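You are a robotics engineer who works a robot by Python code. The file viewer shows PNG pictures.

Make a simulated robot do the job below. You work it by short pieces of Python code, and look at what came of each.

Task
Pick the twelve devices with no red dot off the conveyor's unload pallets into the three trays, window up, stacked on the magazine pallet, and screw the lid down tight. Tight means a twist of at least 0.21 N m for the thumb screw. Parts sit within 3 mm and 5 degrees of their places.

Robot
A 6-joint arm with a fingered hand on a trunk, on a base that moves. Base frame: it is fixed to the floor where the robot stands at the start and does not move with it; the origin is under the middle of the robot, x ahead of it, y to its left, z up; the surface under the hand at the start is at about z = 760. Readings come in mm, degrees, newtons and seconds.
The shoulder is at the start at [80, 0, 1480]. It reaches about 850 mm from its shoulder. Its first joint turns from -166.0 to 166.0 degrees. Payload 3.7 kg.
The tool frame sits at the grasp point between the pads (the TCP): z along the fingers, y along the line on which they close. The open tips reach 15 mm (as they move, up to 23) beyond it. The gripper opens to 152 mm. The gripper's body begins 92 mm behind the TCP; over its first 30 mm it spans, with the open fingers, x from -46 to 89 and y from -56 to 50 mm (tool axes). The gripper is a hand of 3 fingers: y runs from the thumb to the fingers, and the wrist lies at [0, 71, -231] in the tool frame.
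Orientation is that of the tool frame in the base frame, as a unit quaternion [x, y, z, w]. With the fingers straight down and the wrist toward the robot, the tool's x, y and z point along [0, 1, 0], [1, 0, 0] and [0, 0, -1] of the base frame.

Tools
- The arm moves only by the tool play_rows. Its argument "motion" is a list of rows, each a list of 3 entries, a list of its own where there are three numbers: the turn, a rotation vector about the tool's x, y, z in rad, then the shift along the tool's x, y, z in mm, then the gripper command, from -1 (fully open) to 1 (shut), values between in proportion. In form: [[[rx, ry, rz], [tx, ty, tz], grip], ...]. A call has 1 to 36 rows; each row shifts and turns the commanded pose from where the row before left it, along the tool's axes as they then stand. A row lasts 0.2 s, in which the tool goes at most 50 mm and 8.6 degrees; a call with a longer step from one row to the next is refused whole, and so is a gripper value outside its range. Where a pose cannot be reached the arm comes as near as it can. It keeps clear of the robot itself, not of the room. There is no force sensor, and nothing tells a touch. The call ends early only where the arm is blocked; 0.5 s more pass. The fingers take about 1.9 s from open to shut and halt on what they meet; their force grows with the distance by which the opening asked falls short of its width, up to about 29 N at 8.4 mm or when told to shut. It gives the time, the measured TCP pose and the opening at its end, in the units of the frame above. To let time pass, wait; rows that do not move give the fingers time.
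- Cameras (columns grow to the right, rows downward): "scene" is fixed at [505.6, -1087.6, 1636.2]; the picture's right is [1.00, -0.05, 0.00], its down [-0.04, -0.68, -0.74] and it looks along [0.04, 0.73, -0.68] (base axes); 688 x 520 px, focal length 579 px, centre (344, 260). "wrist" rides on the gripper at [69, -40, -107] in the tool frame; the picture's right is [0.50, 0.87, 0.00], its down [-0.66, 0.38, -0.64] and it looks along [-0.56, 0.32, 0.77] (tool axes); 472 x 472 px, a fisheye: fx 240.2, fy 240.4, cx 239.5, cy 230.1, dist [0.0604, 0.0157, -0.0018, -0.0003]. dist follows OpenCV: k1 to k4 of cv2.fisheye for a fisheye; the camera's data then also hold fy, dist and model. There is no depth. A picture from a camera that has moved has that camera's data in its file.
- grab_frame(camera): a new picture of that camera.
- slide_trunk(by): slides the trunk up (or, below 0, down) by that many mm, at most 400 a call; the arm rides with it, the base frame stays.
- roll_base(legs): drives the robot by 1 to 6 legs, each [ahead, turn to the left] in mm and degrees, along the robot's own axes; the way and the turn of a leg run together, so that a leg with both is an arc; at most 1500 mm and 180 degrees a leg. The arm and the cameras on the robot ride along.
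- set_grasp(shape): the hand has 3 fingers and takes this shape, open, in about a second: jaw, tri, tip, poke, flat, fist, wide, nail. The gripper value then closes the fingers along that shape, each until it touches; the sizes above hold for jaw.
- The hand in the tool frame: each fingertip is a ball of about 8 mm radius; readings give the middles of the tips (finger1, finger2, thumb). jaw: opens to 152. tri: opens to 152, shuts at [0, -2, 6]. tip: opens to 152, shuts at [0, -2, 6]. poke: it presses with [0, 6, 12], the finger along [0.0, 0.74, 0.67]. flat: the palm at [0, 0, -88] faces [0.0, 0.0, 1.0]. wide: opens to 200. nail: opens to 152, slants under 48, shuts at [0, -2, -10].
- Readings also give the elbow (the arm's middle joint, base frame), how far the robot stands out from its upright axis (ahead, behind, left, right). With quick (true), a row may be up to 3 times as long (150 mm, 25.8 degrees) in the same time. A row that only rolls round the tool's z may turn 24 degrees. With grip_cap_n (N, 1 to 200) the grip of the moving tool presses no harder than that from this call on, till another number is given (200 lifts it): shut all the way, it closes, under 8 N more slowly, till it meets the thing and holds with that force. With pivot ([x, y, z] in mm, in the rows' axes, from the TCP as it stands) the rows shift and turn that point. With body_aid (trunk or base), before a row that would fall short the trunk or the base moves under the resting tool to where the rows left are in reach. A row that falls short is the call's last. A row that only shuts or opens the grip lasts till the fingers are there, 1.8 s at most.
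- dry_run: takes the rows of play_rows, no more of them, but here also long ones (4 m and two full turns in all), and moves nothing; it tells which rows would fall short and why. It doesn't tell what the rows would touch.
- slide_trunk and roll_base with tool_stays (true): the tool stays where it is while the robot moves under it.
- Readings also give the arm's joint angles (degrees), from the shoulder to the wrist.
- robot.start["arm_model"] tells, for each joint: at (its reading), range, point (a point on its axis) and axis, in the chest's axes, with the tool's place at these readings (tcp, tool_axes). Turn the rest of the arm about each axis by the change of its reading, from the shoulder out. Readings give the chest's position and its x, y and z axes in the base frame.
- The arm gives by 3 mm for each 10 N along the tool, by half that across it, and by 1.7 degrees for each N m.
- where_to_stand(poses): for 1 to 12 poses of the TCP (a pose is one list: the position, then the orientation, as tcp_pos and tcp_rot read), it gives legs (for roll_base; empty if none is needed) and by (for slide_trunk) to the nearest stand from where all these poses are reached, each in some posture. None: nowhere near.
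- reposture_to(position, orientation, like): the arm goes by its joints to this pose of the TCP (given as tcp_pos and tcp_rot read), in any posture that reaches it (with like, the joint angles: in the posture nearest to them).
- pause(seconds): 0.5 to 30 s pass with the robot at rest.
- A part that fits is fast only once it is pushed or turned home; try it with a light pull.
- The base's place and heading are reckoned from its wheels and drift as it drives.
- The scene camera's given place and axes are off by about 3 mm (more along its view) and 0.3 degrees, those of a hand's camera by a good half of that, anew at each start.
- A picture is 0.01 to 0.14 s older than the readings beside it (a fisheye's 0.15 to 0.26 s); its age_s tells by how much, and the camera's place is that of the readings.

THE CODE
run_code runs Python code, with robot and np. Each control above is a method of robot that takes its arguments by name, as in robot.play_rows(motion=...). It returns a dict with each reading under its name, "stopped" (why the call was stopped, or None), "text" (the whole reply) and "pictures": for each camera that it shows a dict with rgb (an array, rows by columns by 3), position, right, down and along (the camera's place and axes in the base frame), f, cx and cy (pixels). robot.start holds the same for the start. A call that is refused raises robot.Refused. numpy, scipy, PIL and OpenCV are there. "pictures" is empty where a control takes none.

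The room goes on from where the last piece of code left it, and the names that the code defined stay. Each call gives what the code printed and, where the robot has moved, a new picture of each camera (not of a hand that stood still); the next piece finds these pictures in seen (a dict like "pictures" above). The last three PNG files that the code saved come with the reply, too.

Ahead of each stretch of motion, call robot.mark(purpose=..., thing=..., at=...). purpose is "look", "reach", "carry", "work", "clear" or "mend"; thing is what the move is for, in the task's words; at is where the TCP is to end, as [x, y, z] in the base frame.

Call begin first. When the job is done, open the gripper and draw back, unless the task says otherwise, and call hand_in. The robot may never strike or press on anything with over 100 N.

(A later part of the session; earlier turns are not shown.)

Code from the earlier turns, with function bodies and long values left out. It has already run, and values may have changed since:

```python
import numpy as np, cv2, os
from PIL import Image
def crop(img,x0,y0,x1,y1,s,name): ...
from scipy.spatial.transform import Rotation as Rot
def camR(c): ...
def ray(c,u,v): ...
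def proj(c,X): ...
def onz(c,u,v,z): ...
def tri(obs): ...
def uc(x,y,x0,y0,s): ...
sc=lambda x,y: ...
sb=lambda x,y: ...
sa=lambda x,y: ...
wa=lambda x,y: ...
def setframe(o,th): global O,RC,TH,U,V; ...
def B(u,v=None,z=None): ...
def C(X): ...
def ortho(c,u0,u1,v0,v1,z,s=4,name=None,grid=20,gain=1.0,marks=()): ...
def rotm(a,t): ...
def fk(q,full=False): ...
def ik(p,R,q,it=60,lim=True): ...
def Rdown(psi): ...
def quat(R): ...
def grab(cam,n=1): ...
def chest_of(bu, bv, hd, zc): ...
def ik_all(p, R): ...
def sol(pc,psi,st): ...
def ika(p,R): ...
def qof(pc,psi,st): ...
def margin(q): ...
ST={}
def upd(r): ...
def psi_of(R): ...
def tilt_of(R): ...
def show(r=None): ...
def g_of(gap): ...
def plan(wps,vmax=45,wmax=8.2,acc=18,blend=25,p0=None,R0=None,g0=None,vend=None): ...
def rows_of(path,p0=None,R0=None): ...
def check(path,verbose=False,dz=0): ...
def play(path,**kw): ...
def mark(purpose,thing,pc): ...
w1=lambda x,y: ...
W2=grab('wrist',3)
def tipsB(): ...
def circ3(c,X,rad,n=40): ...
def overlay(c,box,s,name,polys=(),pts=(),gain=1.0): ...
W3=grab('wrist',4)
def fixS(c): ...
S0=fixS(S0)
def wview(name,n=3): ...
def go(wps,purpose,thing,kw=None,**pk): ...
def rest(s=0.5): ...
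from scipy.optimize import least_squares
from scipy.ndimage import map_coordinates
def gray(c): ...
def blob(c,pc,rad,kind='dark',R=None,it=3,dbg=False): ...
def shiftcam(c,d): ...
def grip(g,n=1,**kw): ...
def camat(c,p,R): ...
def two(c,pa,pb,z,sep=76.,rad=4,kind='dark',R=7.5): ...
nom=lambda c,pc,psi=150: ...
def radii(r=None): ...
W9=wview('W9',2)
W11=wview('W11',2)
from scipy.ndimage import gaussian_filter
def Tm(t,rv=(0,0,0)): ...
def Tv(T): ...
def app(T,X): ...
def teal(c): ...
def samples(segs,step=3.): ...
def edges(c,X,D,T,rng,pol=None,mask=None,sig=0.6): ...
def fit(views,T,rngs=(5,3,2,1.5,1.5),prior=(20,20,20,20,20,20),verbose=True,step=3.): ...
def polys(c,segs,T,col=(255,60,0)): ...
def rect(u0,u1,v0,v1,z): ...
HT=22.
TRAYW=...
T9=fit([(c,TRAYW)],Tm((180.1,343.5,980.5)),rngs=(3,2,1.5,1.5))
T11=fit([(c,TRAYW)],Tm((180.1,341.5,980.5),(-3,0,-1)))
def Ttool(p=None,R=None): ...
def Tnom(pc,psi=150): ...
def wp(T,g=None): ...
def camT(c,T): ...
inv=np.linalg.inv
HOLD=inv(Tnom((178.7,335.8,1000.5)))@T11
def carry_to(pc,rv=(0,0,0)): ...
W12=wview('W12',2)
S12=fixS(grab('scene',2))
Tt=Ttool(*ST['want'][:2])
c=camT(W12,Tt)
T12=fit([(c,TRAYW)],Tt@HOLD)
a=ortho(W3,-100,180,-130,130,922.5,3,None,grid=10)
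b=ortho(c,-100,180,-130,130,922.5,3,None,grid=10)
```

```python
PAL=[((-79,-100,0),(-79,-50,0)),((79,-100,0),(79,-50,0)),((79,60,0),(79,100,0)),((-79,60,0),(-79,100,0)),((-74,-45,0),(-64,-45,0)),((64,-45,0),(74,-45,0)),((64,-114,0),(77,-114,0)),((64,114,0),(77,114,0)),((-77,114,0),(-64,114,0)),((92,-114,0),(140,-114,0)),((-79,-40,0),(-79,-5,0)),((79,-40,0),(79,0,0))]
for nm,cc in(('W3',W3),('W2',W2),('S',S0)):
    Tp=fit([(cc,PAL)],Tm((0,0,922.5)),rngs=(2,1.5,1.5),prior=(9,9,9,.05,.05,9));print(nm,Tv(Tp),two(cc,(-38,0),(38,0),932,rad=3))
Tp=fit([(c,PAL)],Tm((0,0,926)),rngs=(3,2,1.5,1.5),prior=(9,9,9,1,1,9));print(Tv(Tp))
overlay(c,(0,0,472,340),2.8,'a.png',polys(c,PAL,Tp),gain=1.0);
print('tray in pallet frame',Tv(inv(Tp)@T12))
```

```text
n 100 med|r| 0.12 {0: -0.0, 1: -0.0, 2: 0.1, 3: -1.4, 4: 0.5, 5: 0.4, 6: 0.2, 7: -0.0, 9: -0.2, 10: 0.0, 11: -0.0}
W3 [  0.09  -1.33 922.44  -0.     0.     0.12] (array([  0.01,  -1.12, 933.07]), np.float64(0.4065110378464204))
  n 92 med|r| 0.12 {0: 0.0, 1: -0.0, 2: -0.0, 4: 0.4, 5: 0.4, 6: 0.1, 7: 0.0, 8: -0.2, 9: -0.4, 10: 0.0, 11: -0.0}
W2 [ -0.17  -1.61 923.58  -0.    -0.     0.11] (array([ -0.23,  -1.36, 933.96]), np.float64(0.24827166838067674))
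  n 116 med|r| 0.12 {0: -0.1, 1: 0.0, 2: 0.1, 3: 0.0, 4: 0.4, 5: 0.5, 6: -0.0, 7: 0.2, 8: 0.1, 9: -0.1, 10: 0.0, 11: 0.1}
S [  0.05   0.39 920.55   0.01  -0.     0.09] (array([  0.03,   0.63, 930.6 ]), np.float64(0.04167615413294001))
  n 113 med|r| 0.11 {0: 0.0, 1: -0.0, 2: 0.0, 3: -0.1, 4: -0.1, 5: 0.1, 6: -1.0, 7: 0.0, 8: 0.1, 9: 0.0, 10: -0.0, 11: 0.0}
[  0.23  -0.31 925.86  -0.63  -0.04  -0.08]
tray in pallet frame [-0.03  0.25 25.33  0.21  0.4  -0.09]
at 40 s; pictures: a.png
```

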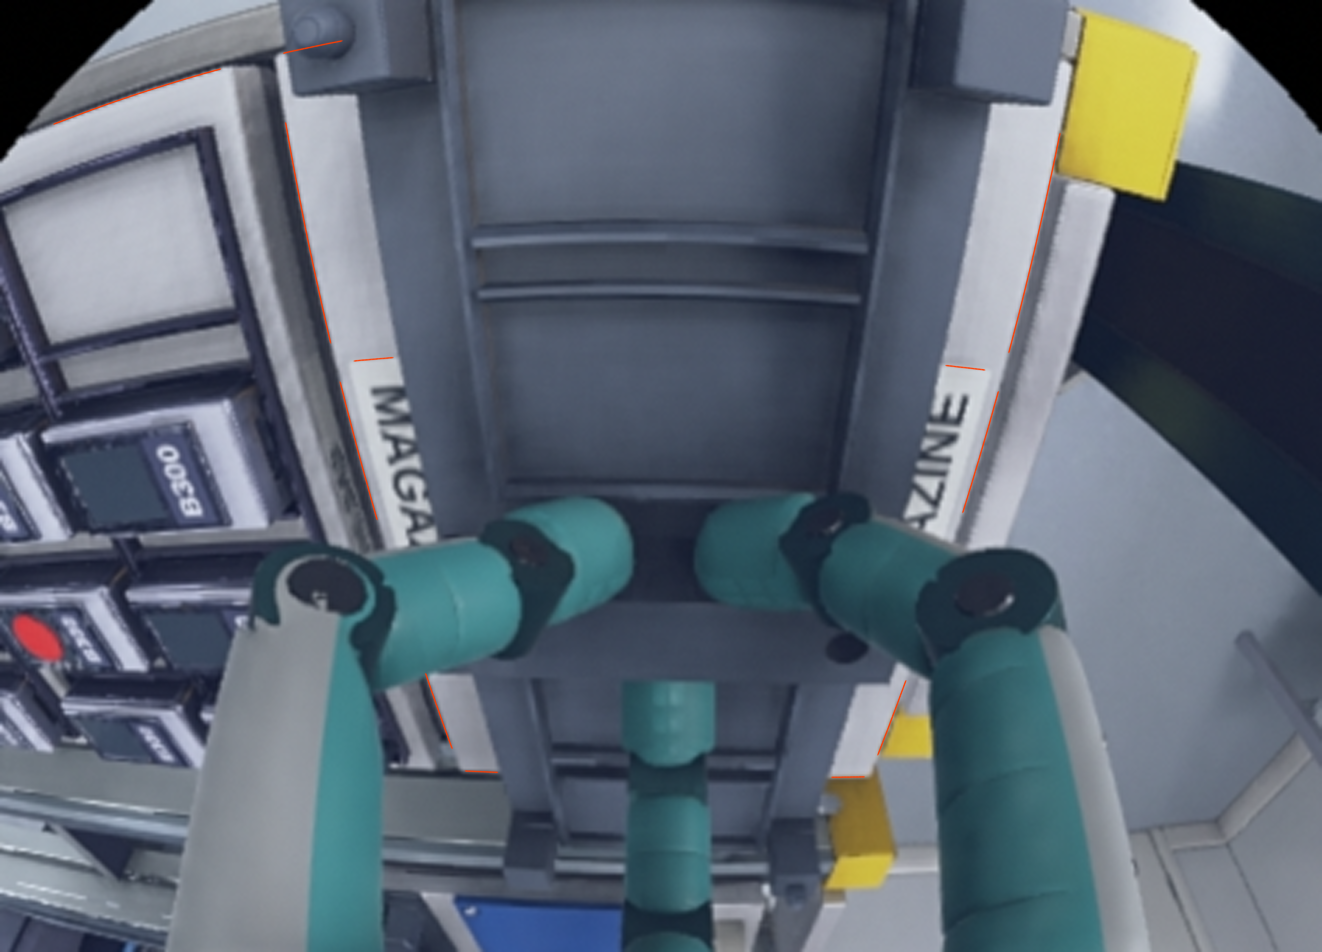

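```python
def upd(r,want=None,gain=0.3):
    pm=np.array(r['tcp_pos'],float);Rm=Rot.from_quat(r['tcp_rot']).as_matrix()
    ST['r']=r;ST['pm']=pm;ST['Rm']=Rm;ST['cp']=np.array(r['chest position'],float);ST['cR']=np.array(r['chest axes'],float).T
    p,R=(ST['p'],ST['R']) if want is None else want[:2]
    if want is None: gain=0
    if np.linalg.norm(pm-p)>8 or Rot.from_matrix(R.T@Rm).magnitude()>np.radians(3): gain=1
    ST['p']=p+gain*(pm-p);ST['R']=R@Rot.from_rotvec(gain*Rot.from_matrix(R.T@Rm).as_rotvec()).as_matrix()
def show(r=None):
    r=r or ST['r'];t=np.array(r['fingertips'])
    print('t',r['time_s'],r['stopped'] or '','tcp',C(ST['pm']),'est',C(ST['p']),'psi %.1f'%psi_of(ST['Rm']),'tilt',tilt_of(ST['Rm']),'gap',r['finger_gap'],'r',np.hypot(t[:,0],t[:,1]).round(1),'tz',t[:,2],'chest',ST['cp'][2])
def play(path,gain=0.3,**kw):
    rows=rows_of(path);r=robot.play_rows(motion=rows,**kw);upd(r,path[-1],gain);ST['g']=path[-1][2];ST['want']=path[-1]
    show(r);print('  err',RC.T@(ST['pm']-path[-1][0]))
    if r['stopped']:print(r['text'])
    return r
def wcam(n=2):
    c=grab('wrist',n);return camT(c,Ttool())
def moved(d,rv=(0,0,0),about=None):
    T=Ttool();a=T[:3,3] if about is None else np.array(about,float)
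    return Tm(a+d)@Tm((0,0,0),rv)@Tm(-a)@T
ST['p'],ST['R']=ST['want'][0].copy(),ST['want'][1].copy()
go([wp(moved(np.array([0,-0.3,-11.5])))],'carry','top tray',vmax=4,acc=3,vend=2,kw=dict(gain=0))
rest()
c=wcam();T13=fit([(c,TRAYW)],Ttool()@HOLD);Tp=fit([(c,PAL)],Tm((0,0,926)),rngs=(3,2,1.5,1.5),prior=(9,9,9,1,1,9))
print(Tv(T13),Tv(Tp),'\ntray in pallet frame',Tv(inv(Tp)@T13))
S13=fixS(grab('scene',2))
overlay(S13,(130,260,330,440),5,'b.png',gain=1.2);
```

```text
margins [10, 10, 11, 11]
t 40.9  tcp [  0.16  -8.33 955.8 ] est [ -1.27  -8.23 959.91] psi 150.9 tilt [0.43 3.38] gap 29.4 r [16.5 26.3 16.9] tz [3.5 5.8 4.5] chest 1384.4
  err [ 1.43 -0.1  -4.11]
t 41.4  tcp [ -0.06  -8.3  955.9 ] est [ -1.27  -8.23 959.91] psi 150.9 tilt [0.43 3.38] gap 29.4 r [16.5 26.3 16.9] tz [3.5 5.8 4.5] chest 1384.4
  n 137 med|r| 0.12 {0: -0.0, 1: -0.0, 2: -0.0, 3: -0.3, 4: 0.1, 5: -0.1, 6: -0.4, 7: -0.0, 8: -0.4, 9: 0.1, 11: 0.4, 12: 0.2, 13: -0.0, 14: 0.6, 15: 0.7, 17: 0.2}
  n 115 med|r| 0.01 {0: 0.0, 1: 0.0, 2: -0.0, 3: -0.0, 4: -0.1, 5: 0.2, 6: -0.1, 7: -0.1, 8: 0.1, 9: 0.0, 10: -0.0, 11: -0.0}
[  0.11  -0.08 939.63  -0.53   0.03  -0.1 ] [  0.07  -0.48 925.79  -0.6   -0.03  -0.05] 
tray in pallet frame [ 0.04  0.26 13.85  0.07  0.06 -0.06]
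at 41 s; pictures: scene, wrist, b.png
```

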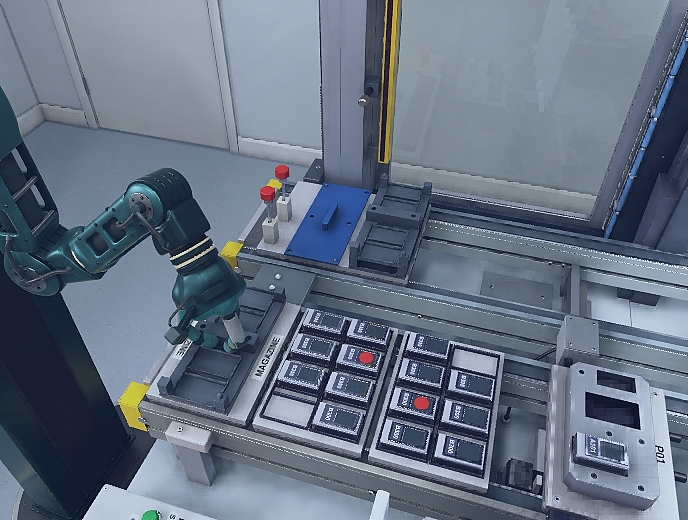

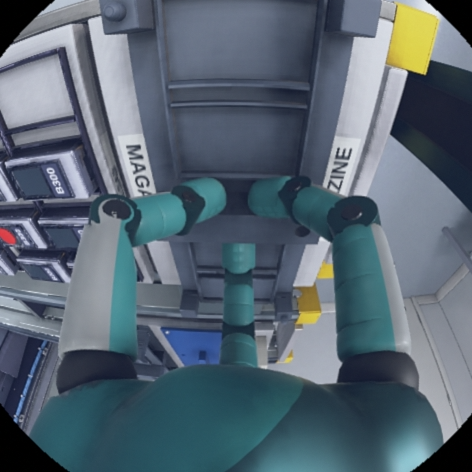

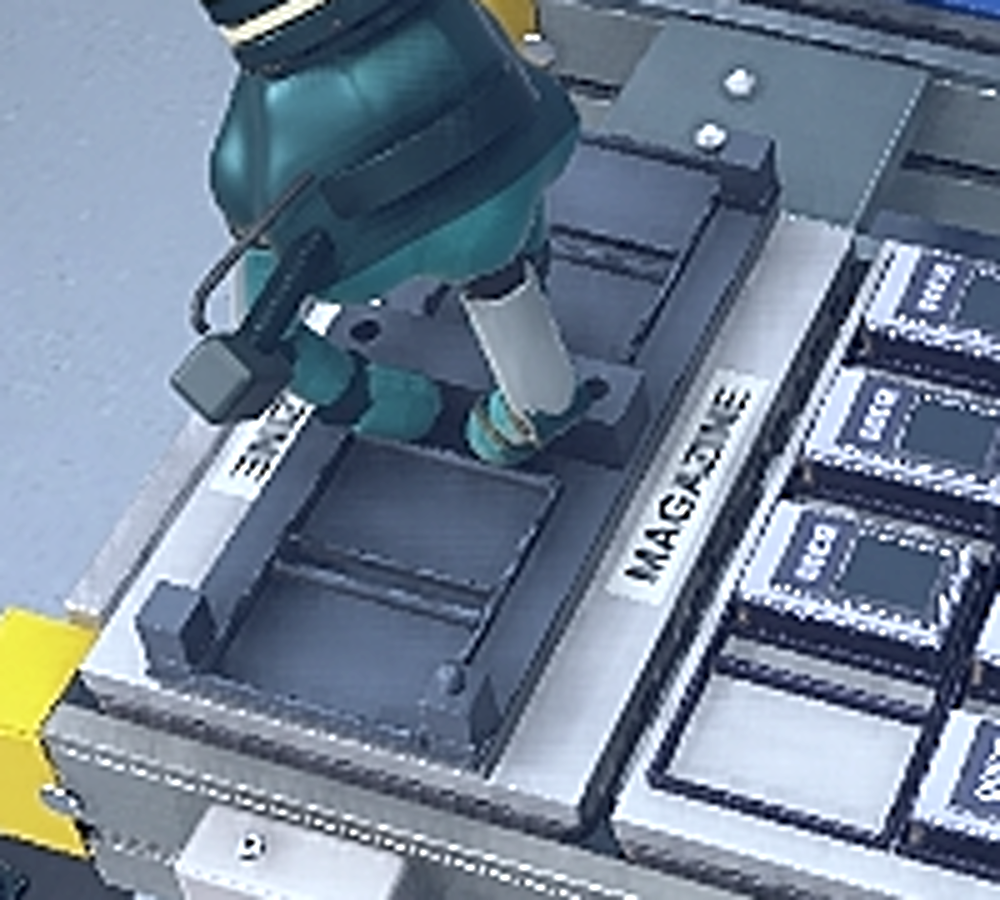

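```python
def relocal(Tmeas,Ttrue):
    T=Ttrue@inv(Tmeas)@Ttool();ST['p']=B(T[:3,3]);ST['R']=RC@T[:3,:3]
relocal(Tp,Tm((0,0,922.5),(-0.3,0,0)));print(C(ST['p']),tilt_of(ST['R']),psi_of(ST['R']))
W13=wcam(6)
overlay(W13,(0,20,130,290),4.5,'a.png',gain=1.1)
a=ortho(W13,90,250,-110,110,922.5,4,None,grid=10);b=ortho(W13,90,250,-110,110,940,4,None,grid=10)
Image.fromarray(np.hstack([a,b])).save('b.png')
ortho(S0,90,250,-110,110,940,4,'c.png',grid=10);
```

```text
[ -1.32  -7.92 956.58] [0.37 3.28] 150.79607382377978
at 41 s; pictures: a.png, b.png, c.png
```

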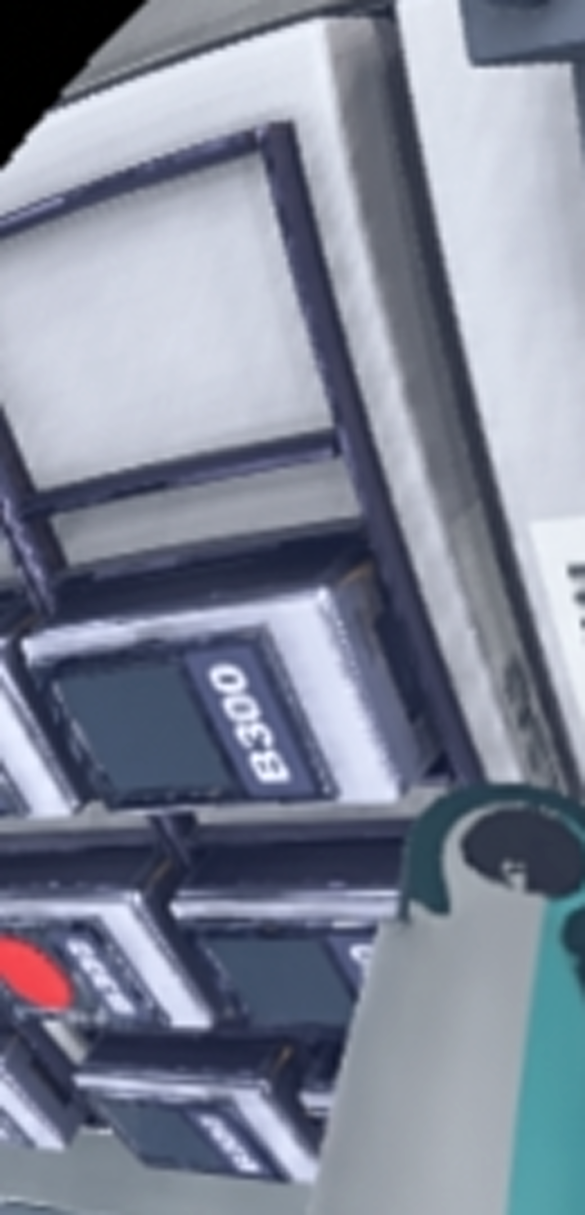

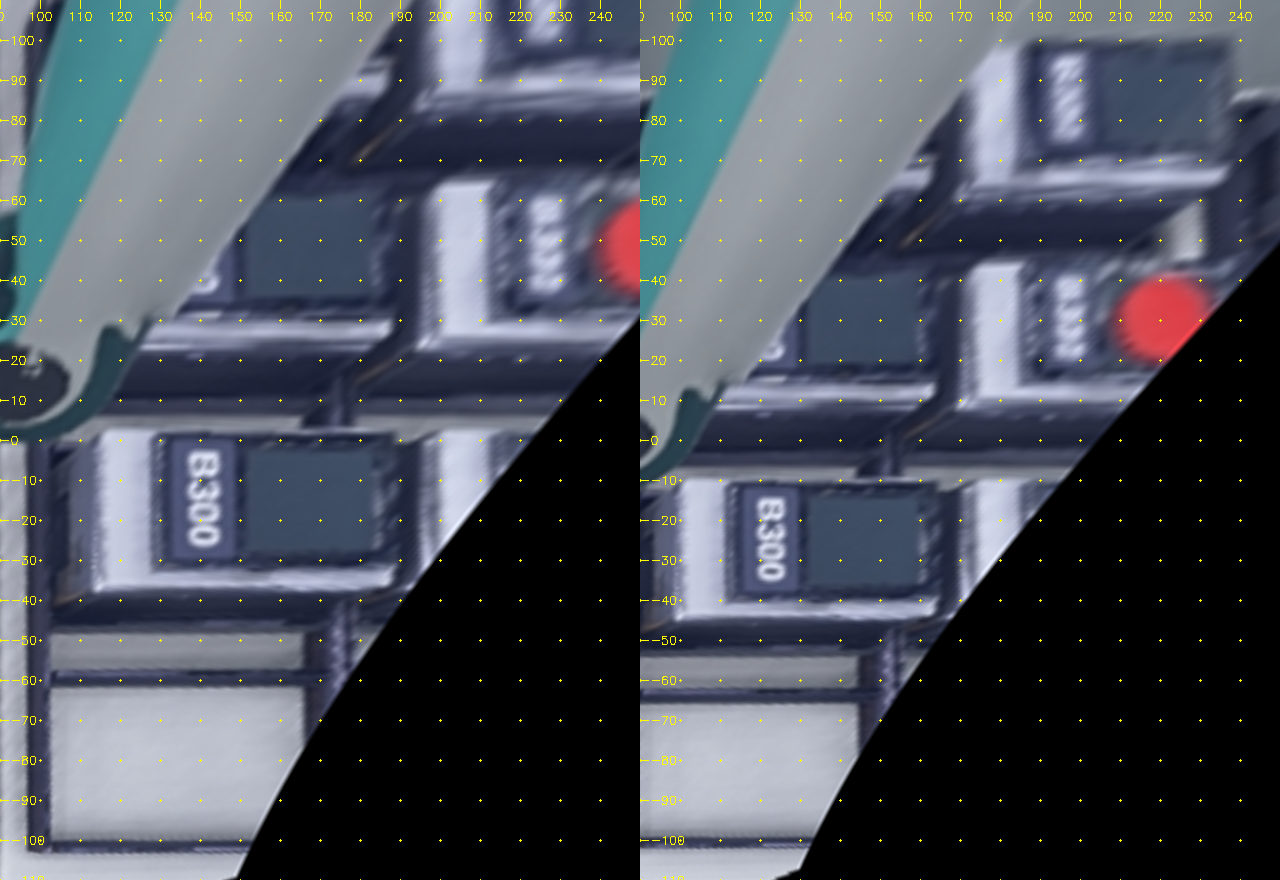

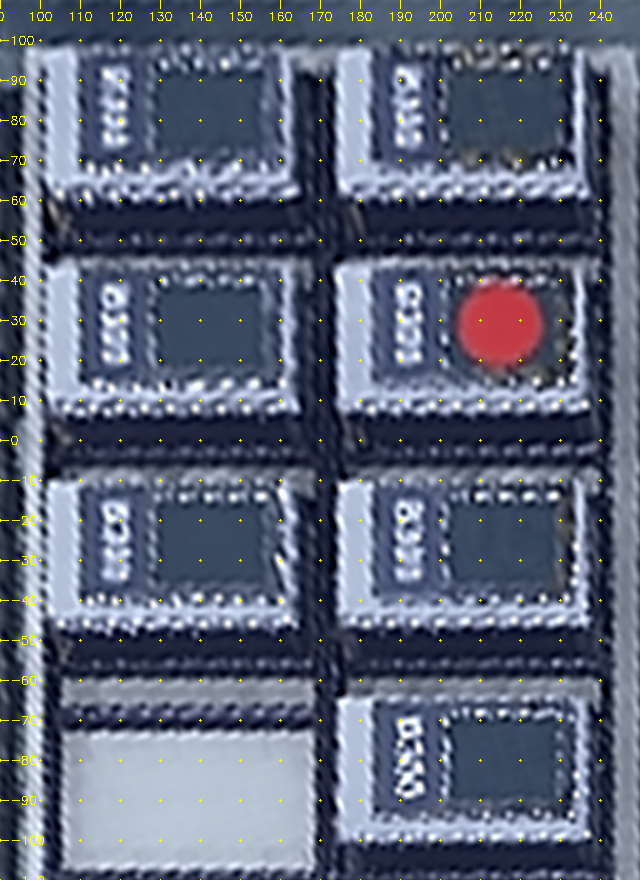

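```python
mark('clear','top tray',C(ST['p']))
grip(g_of(44),1)
p=C(ST['p'])
go([((p[0],p[1],995),150,None),((133,73,995),150,g_of(61)),((133,73,966),150,None)],'reach','device',vmax=36,acc=12,blend=22,vend=6)
rest()
W14=wcam(4);S14=fixS(grab('scene',3))
overlay(W14,(60,40,420,330),3.3,'a.png',[(circ3(W14,t,8),(255,0,0)) for t in tipsB()])
ortho(W14,60,230,-20,130,938.5,6,'b.png',grid=10)
overlay(S14,(130,260,330,440),5,'c.png',gain=1.2);
```

```text
t 42.2  tcp [ -0.06  -8.3  955.9 ] est [ -1.32  -7.92 956.58] psi 150.9 tilt [0.43 3.38] gap 45.1 r [29.1 30.9 30.1] tz [5.8 6.5 6. ] chest 1384.4
margins [10, 9, 9, 10, 12, 14, 16, 19, 20]
t 44.5  tcp [133.48  72.44 966.8 ] est [133.14  72.83 966.24] psi 150.2 tilt [ 0.24 -0.1 ] gap 60.1 r [38.2 38.3 38.6] tz [6.4 5.7 5.8] chest 1384.4
  err [ 0.48 -0.56  0.8 ]
t 45.0  tcp [133.54  72.25 966.7 ] est [133.14  72.83 966.24] psi 150.1 tilt [ 0.24 -0.1 ] gap 60.1 r [38.2 38.3 38.6] tz [6.4 5.7 5.8] chest 1384.4
at 45 s; pictures: scene, wrist, a.png, b.png, c.png
```

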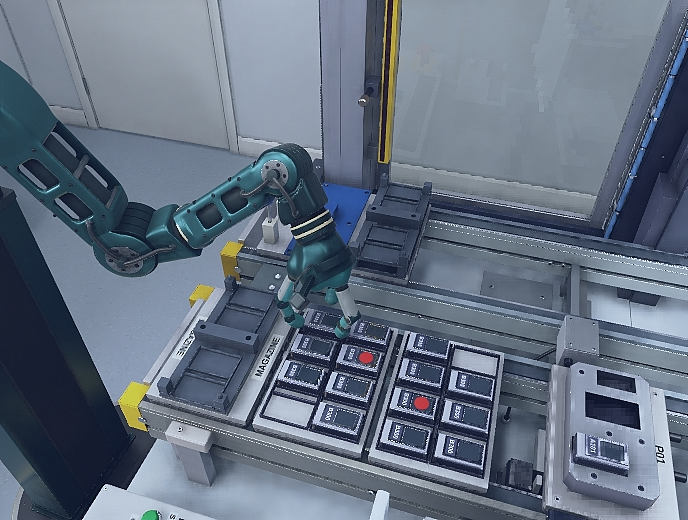

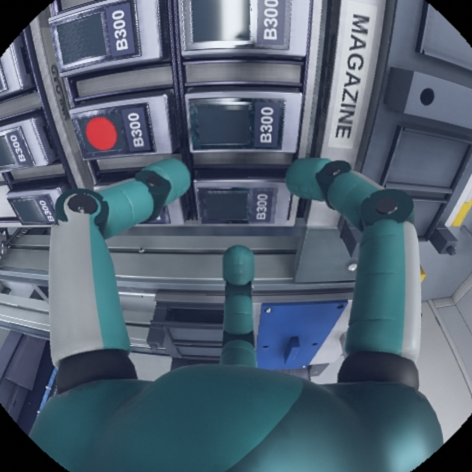

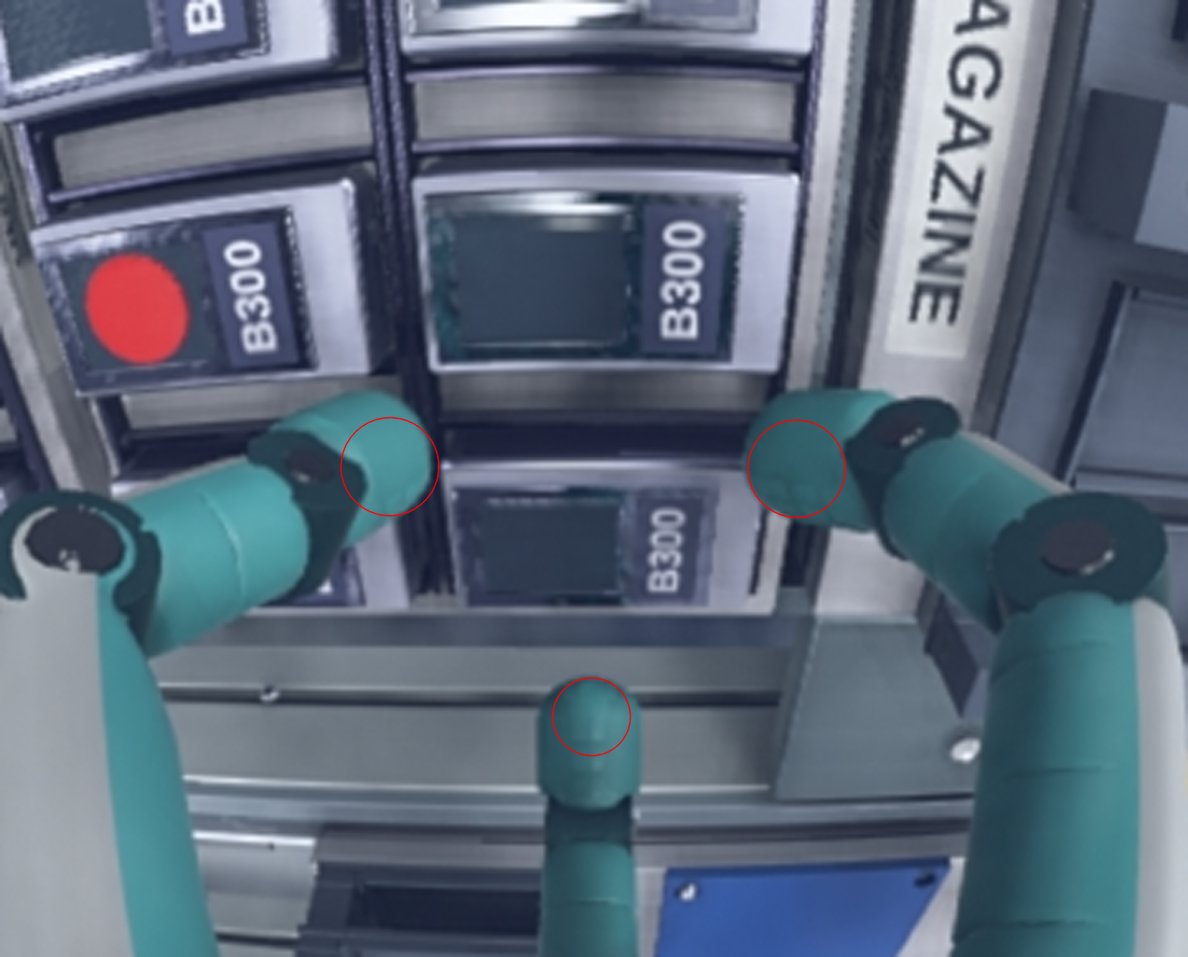

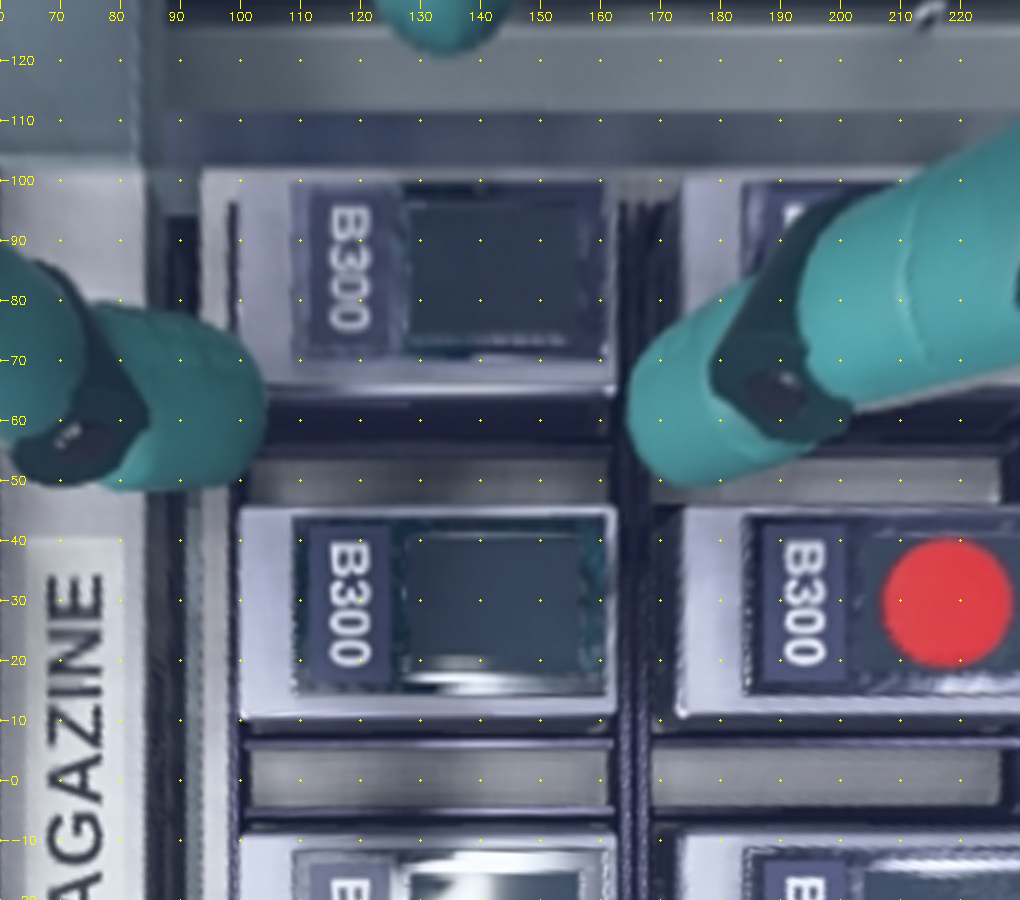

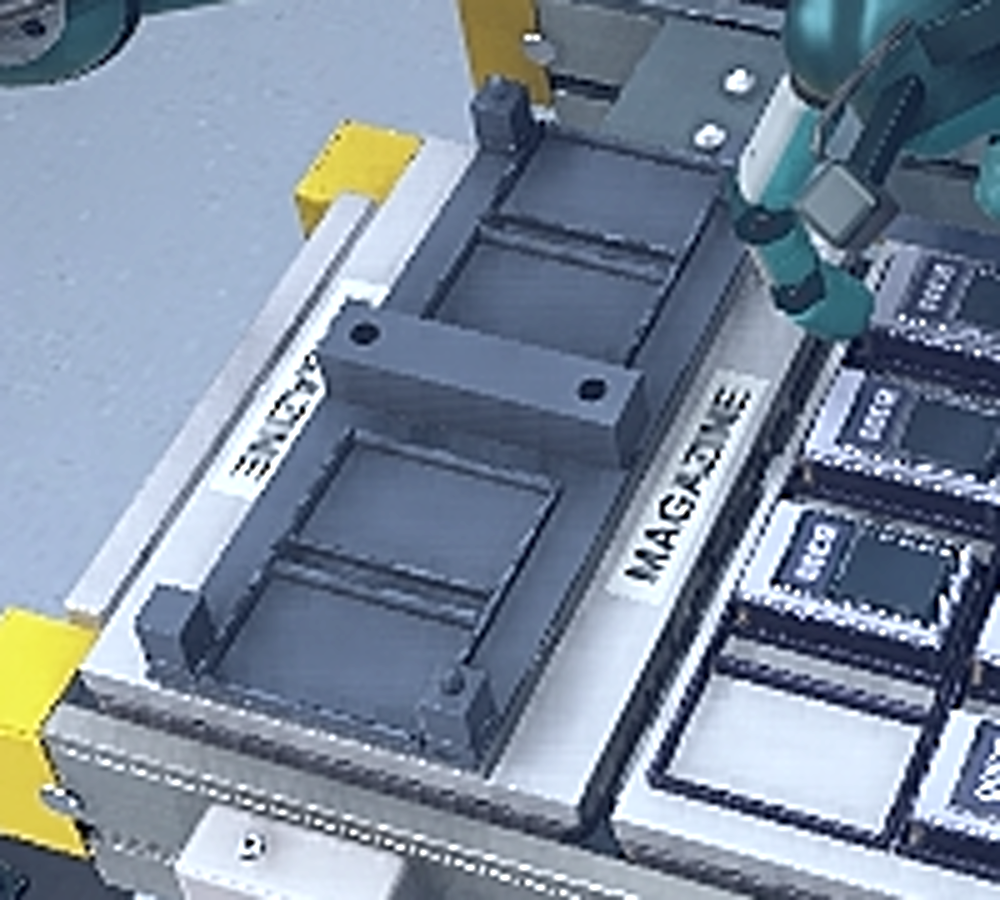

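```python
DL,DW=31.,17.6
def devsegs(du=0,dv=0):
    return [((du-DL+3,dv-DW,0),(du+DL-3,dv-DW,0)),((du+DL,dv-DW+3,0),(du+DL,dv+DW-3,0)),((du+DL-3,dv+DW,0),(du-DL+3,dv+DW,0)),((du-DL,dv+DW-3,0),(du-DL,dv-DW+3,0))]
sg=devsegs()+devsegs(0,-54)+devsegs(0,-108)+devsegs(72,-54)+devsegs(72,-108)
Td=fit([(W14,sg)],Tm((131.3,81.5,939.8)),rngs=(2,1.5,1.5),prior=(9,9,9,1,1,9));print(Tv(Td))
X,D,I=samples(devsegs(0,-54));e,n,ok,st,pl=edges(W14,X,D,Td,2);print([(i,pl[I==i].mean().round(1),st[I==i].mean().round()) for i in range(4)])
X,D,I=samples(devsegs());e,n,ok,st,pl=edges(W14,X,D,Td,2);print([(i,pl[I==i].mean().round(1),st[I==i].mean().round()) for i in range(4)])
PAL2=[((79,-40,0),(79,40,0)),((79,85,0),(79,110,0)),((59,45,0),(74,45,0)),((59,114,0),(77,114,0)),((92,114,0),(98,114,0)),((166,114,0),(172,114,0))]+[((u-28,v+s*4.6,0),(u+28,v+s*4.6,0)) for u in(133,205) for v in(0,) for s in(-1,1)]
Tp=fit([(W14,PAL2+[((52,-40,14),(52,-15,14)),((52,15,14),(52,40,14)),((50,-9,36),(50,9,36)),((20,11,36),(48,11,36)),((20,-11,36),(48,-11,36))])],Tm((-1.4,0.9,923.5),(-.3,0,0)),rngs=(2,1.5,1.5),prior=(9,9,9,.3,.3,9));print(Tv(Tp));print('device in pallet frame',Tv(inv(Tp)@Td))
overlay(W14,(40,0,460,270),3,'a.png',polys(W14,sg,Td)+polys(W14,PAL2,Tp,(0,255,0)));
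```

```text
n 209 med|r| 0.32 {0: -0.4, 1: -0.7, 2: 0.1, 3: -0.4, 4: 1.0, 5: -0.1, 6: -0.1, 7: -0.1, 9: 0.3, 10: 0.5, 11: 0.1, 12: 1.3, 13: 0.0, 14: -0.1, 15: 0.1, 16: 0.2, 17: -0.0, 18: 0.0, 19: -0.4}
[131.17  81.36 939.42  -0.69  -0.8    0.09]
[(0, np.float64(-1.0), np.float64(73.0)), (1, np.float64(-1.0), np.float64(60.0)), (2, np.float64(-1.0), np.float64(47.0)), (3, np.float64(-1.0), np.float64(82.0))]
[(0, np.float64(-1.0), np.float64(60.0)), (1, np.float64(-1.0), np.float64(46.0)), (2, np.float64(1.0), np.float64(37.0)), (3, np.float64(-1.0), np.float64(47.0))]
  n 121 med|r| 0.25 {0: 0.1, 1: 0.2, 2: 0.2, 3: 0.1, 4: -0.1, 5: -0.0, 6: -0.7, 7: 0.6, 8: -0.3, 9: 1.2, 11: -1.0, 12: -0.2}
[ -0.52   0.93 922.67  -0.16  -0.08  -0.02]
device in pallet frame [131.68  80.42  16.8   -0.53  -0.73   0.11]
at 45 s; pictures: a.png
```

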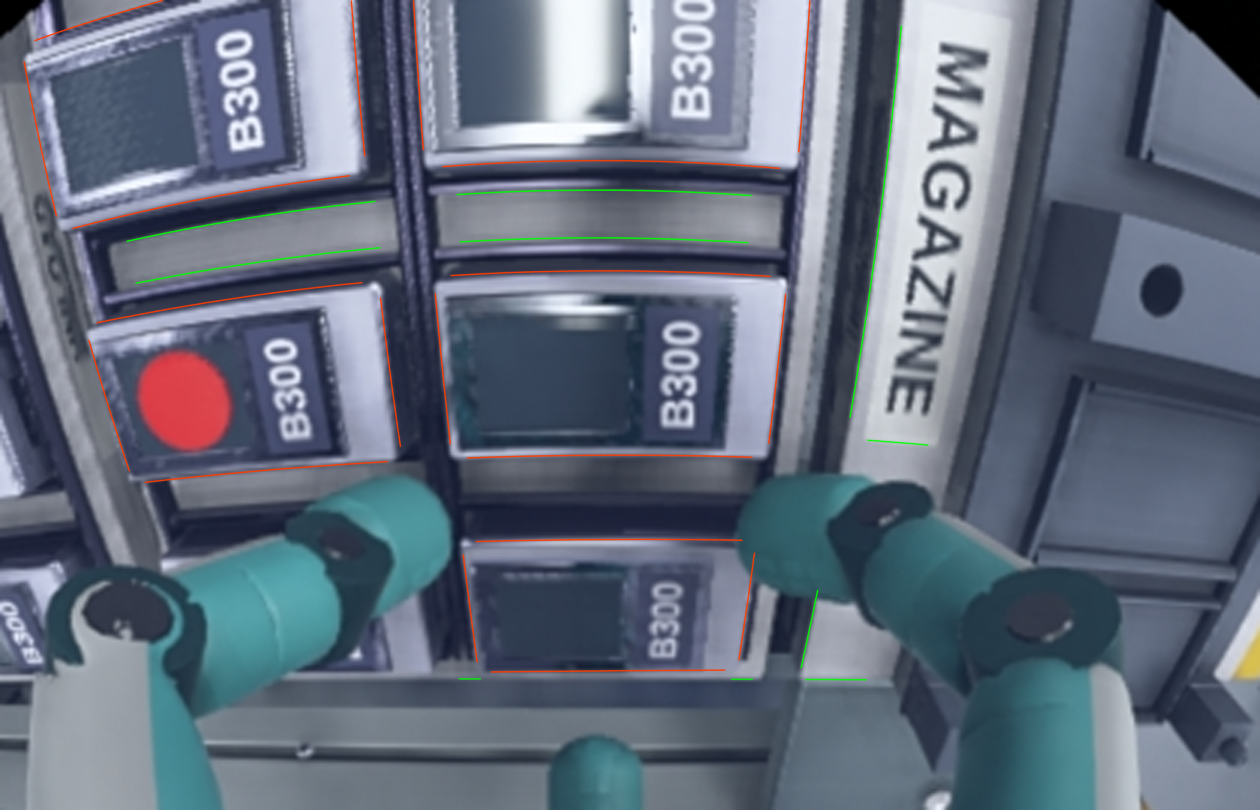

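```python
go([((130.5,73.9,955),150,None),((130.5,73.9,941.4),150,None)],'reach','device',vmax=9,acc=5,blend=5,vend=2.5,kw=dict(gain=0))
rest()
W15=wcam(3)
Td2=fit([(W15,sg)],Td,rngs=(2,1.5,1.5),prior=(9,9,9,1,1,9));print(Tv(Td2))
overlay(W15,(100,60,380,300),4.3,'a.png',[(circ3(W15,t,8),(255,0,0)) for t in tipsB()]+polys(W15,sg,Td2,(0,255,0)));
```

```text
margins [21, 22, 23, 24, 24]
t 46.2  tcp [130.92  73.32 942.6 ] est [130.5  73.9 941.4] psi 150.1 tilt [ 0.24 -0.1 ] gap 60.2 r [37.  38.3 38.6] tz [4.9 5.7 5.8] chest 1384.5
  err [ 0.42 -0.58  1.2 ]
t 46.7  tcp [131.02  73.35 942.5 ] est [130.5  73.9 941.4] psi 150.1 tilt [ 0.24 -0.1 ] gap 60.6 r [37.  38.3 38.9] tz [4.9 5.7 5.7] chest 1384.4
  n 192 med|r| 0.43 {0: 0.4, 1: -0.3, 2: 0.1, 3: 0.3, 4: -0.6, 5: 0.3, 6: -0.8, 7: 0.3, 9: 0.5, 10: 0.1, 11: -0.4, 12: 1.1, 13: -0.1, 14: 0.9, 15: -0.8, 17: -0.2, 18: -0.1, 19: 0.1}
[130.9   81.28 939.88   0.02  -0.48   0.11]
at 47 s; pictures: scene, wrist, a.png
```

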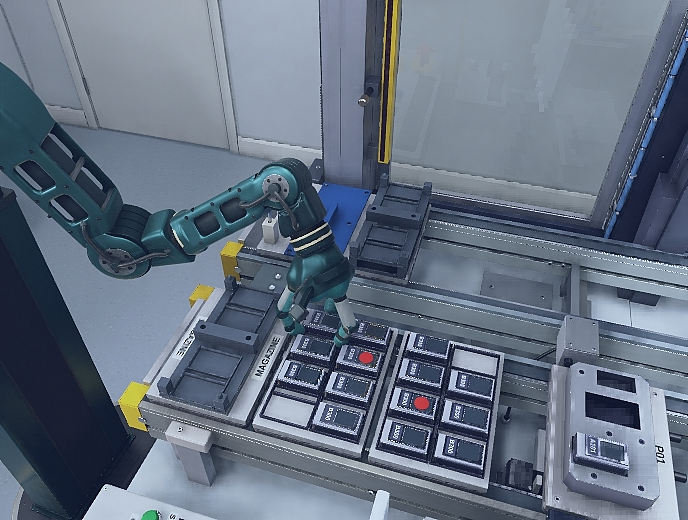

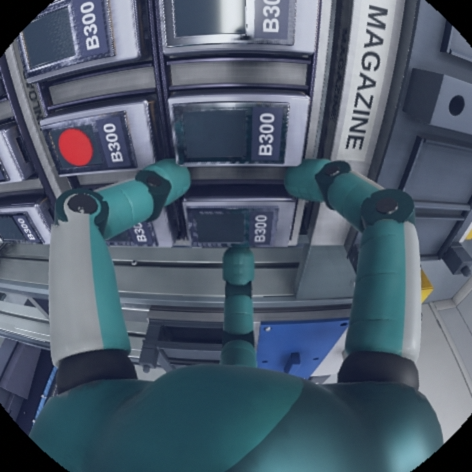

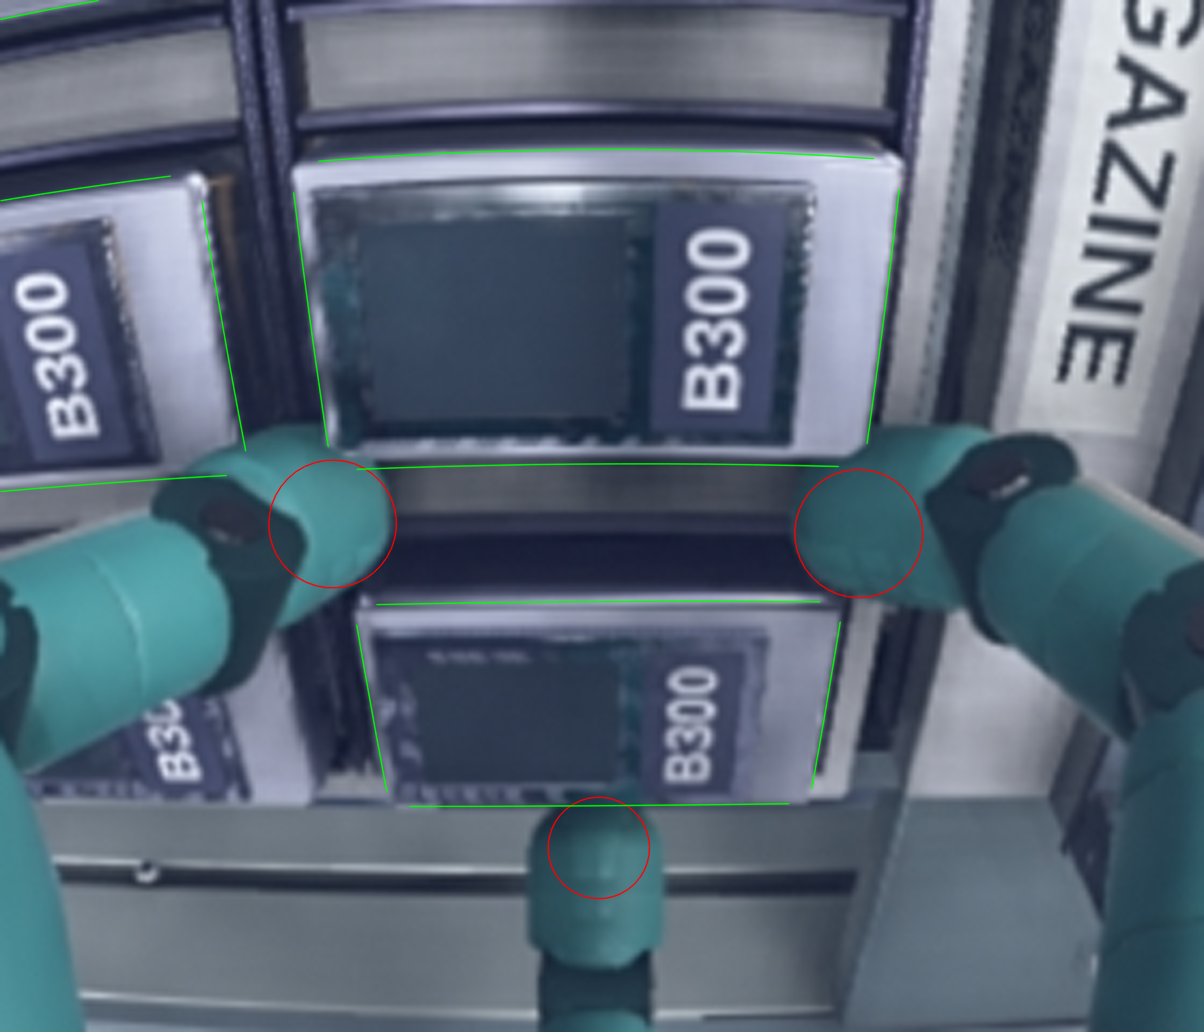

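```python
mark('reach','device',C(ST['p']))
grip(g_of(46),1)
rest()
W16=wcam(3)
Td3=fit([(W16,devsegs())],Td2,rngs=(3,2,1.5,1.5),prior=(9,9,9,3,3,9));print(Tv(Td3))
Tn=fit([(W16,devsegs(0,-54))],Td2,rngs=(3,2,1.5,1.5),prior=(9,9,.3,.3,.3,9));print('neighbour',Tv(Tn))
overlay(W16,(100,60,380,300),4.3,'a.png',[(circ3(W16,t,8),(255,0,0)) for t in tipsB()]+polys(W16,sg,Td2,(0,255,0))+polys(W16,devsegs(),Td3,(255,255,0)));
```

```text
t 47.4  tcp [131.5   71.72 942.1 ] est [130.5  73.9 941.4] psi 150.2 tilt [ 0.15 -0.18] gap 49.1 r [31.4 33.4 29. ] tz [4.7 6.5 5.5] chest 1384.4
t 47.9  tcp [131.6   71.76 942.4 ] est [130.5  73.9 941.4] psi 150.1 tilt [ 0.24 -0.1 ] gap 47.5 r [25.4 34.6 25.4] tz [2.7 5.8 4.5] chest 1384.4
  n 31 med|r| 0.09 {0: 0.0, 1: -0.1, 2: 0.1, 3: 0.0}
[131.18  81.25 940.62  -1.06  -1.66  -0.09]
  n 50 med|r| 0.25 {0: 0.2, 1: -0.4, 2: 0.4, 3: -0.3}
neighbour [131.    82.01 939.86  -0.13  -0.48   0.49]
at 48 s; pictures: scene, wrist, a.png
```

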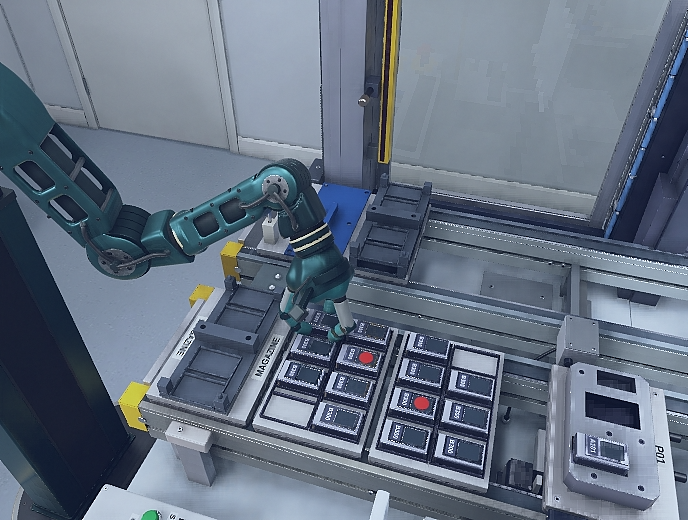

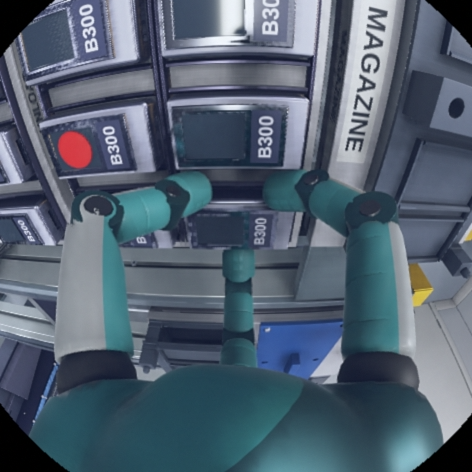

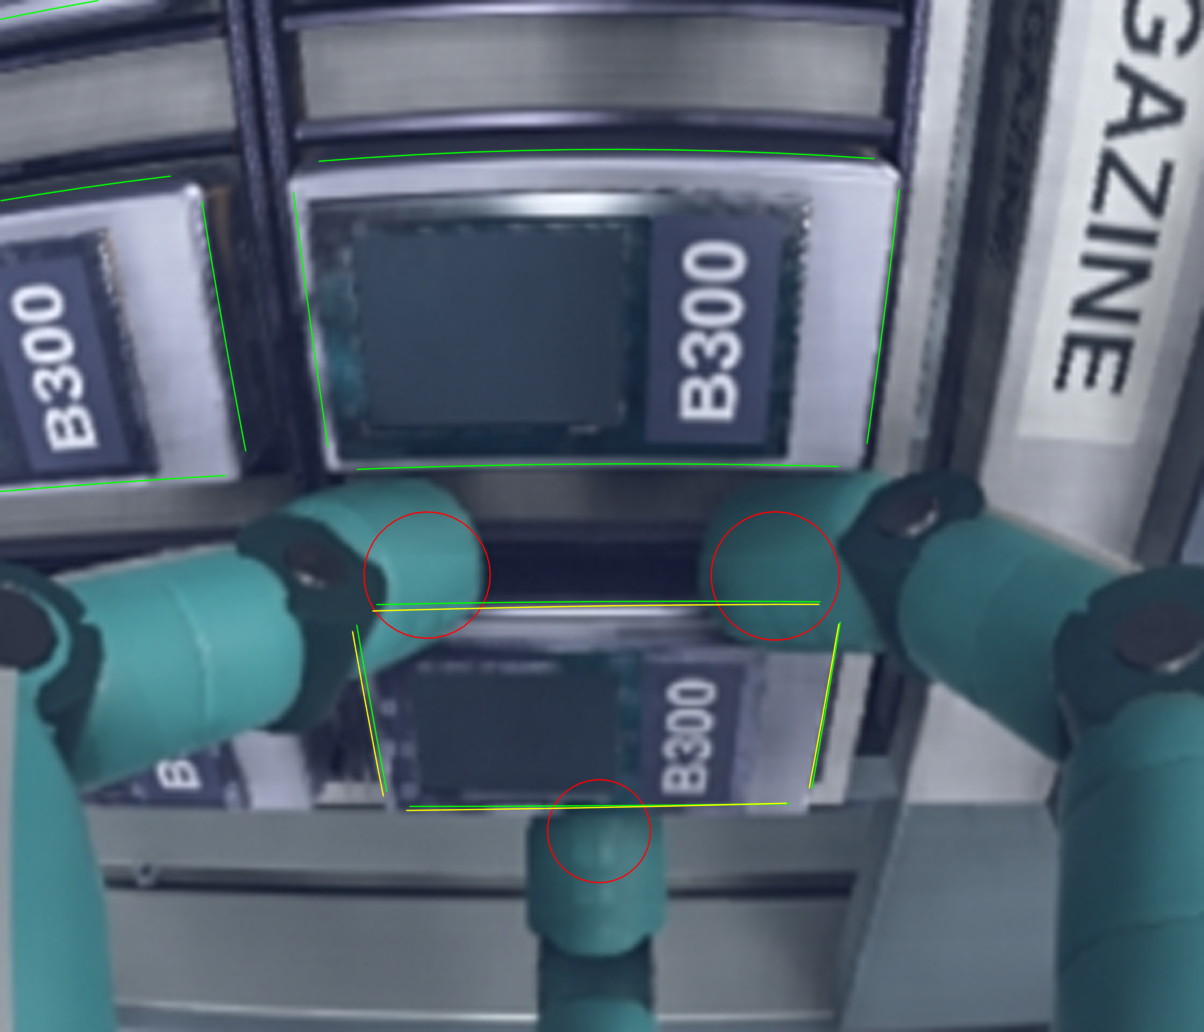

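```python
go([((130.7,73.3,968),150,None)],'carry','device',vmax=12,acc=4,vend=8,kw=dict(gain=0))
rest()
W17=wcam(3);S17=fixS(grab('scene',2))
Td4=fit([(W17,devsegs())],Tm((0,0,26.6))@Td3,rngs=(5,3,2,1.5,1.5),prior=(9,9,9,5,5,9));print(Tv(Td4))
overlay(W17,(100,60,380,300),4.3,'a.png',[(circ3(W17,t,8),(255,0,0)) for t in tipsB()]+polys(W17,devsegs(),Td4,(255,255,0)))
overlay(S17,(260,270,400,380),8,'b.png',gain=1.2);
```

```text
margins [24, 23, 21, 20]
t 49.2  tcp [131.08  72.31 969.  ] est [130.7  73.3 968. ] psi 150.1 tilt [ 0.24 -0.1 ] gap 46.1 r [32.5 31.5 31.4] tz [6.4 6.4 5.8] chest 1384.4
  err [ 0.38 -0.99  1.  ]
t 49.7  tcp [131.32  72.51 968.8 ] est [130.7  73.3 968. ] psi 150.1 tilt [ 0.24 -0.1 ] gap 47.8 r [31.7 30.8 31.4] tz [6.5 5.4 5.8] chest 1384.4
  n 23 med|r| 0.06 {0: -0.2, 1: -0.0, 2: -0.0, 3: -0.0}
[132.99  78.6  970.18  -0.92  -7.39  -7.48]
at 50 s; pictures: scene, wrist, a.png, b.png
```

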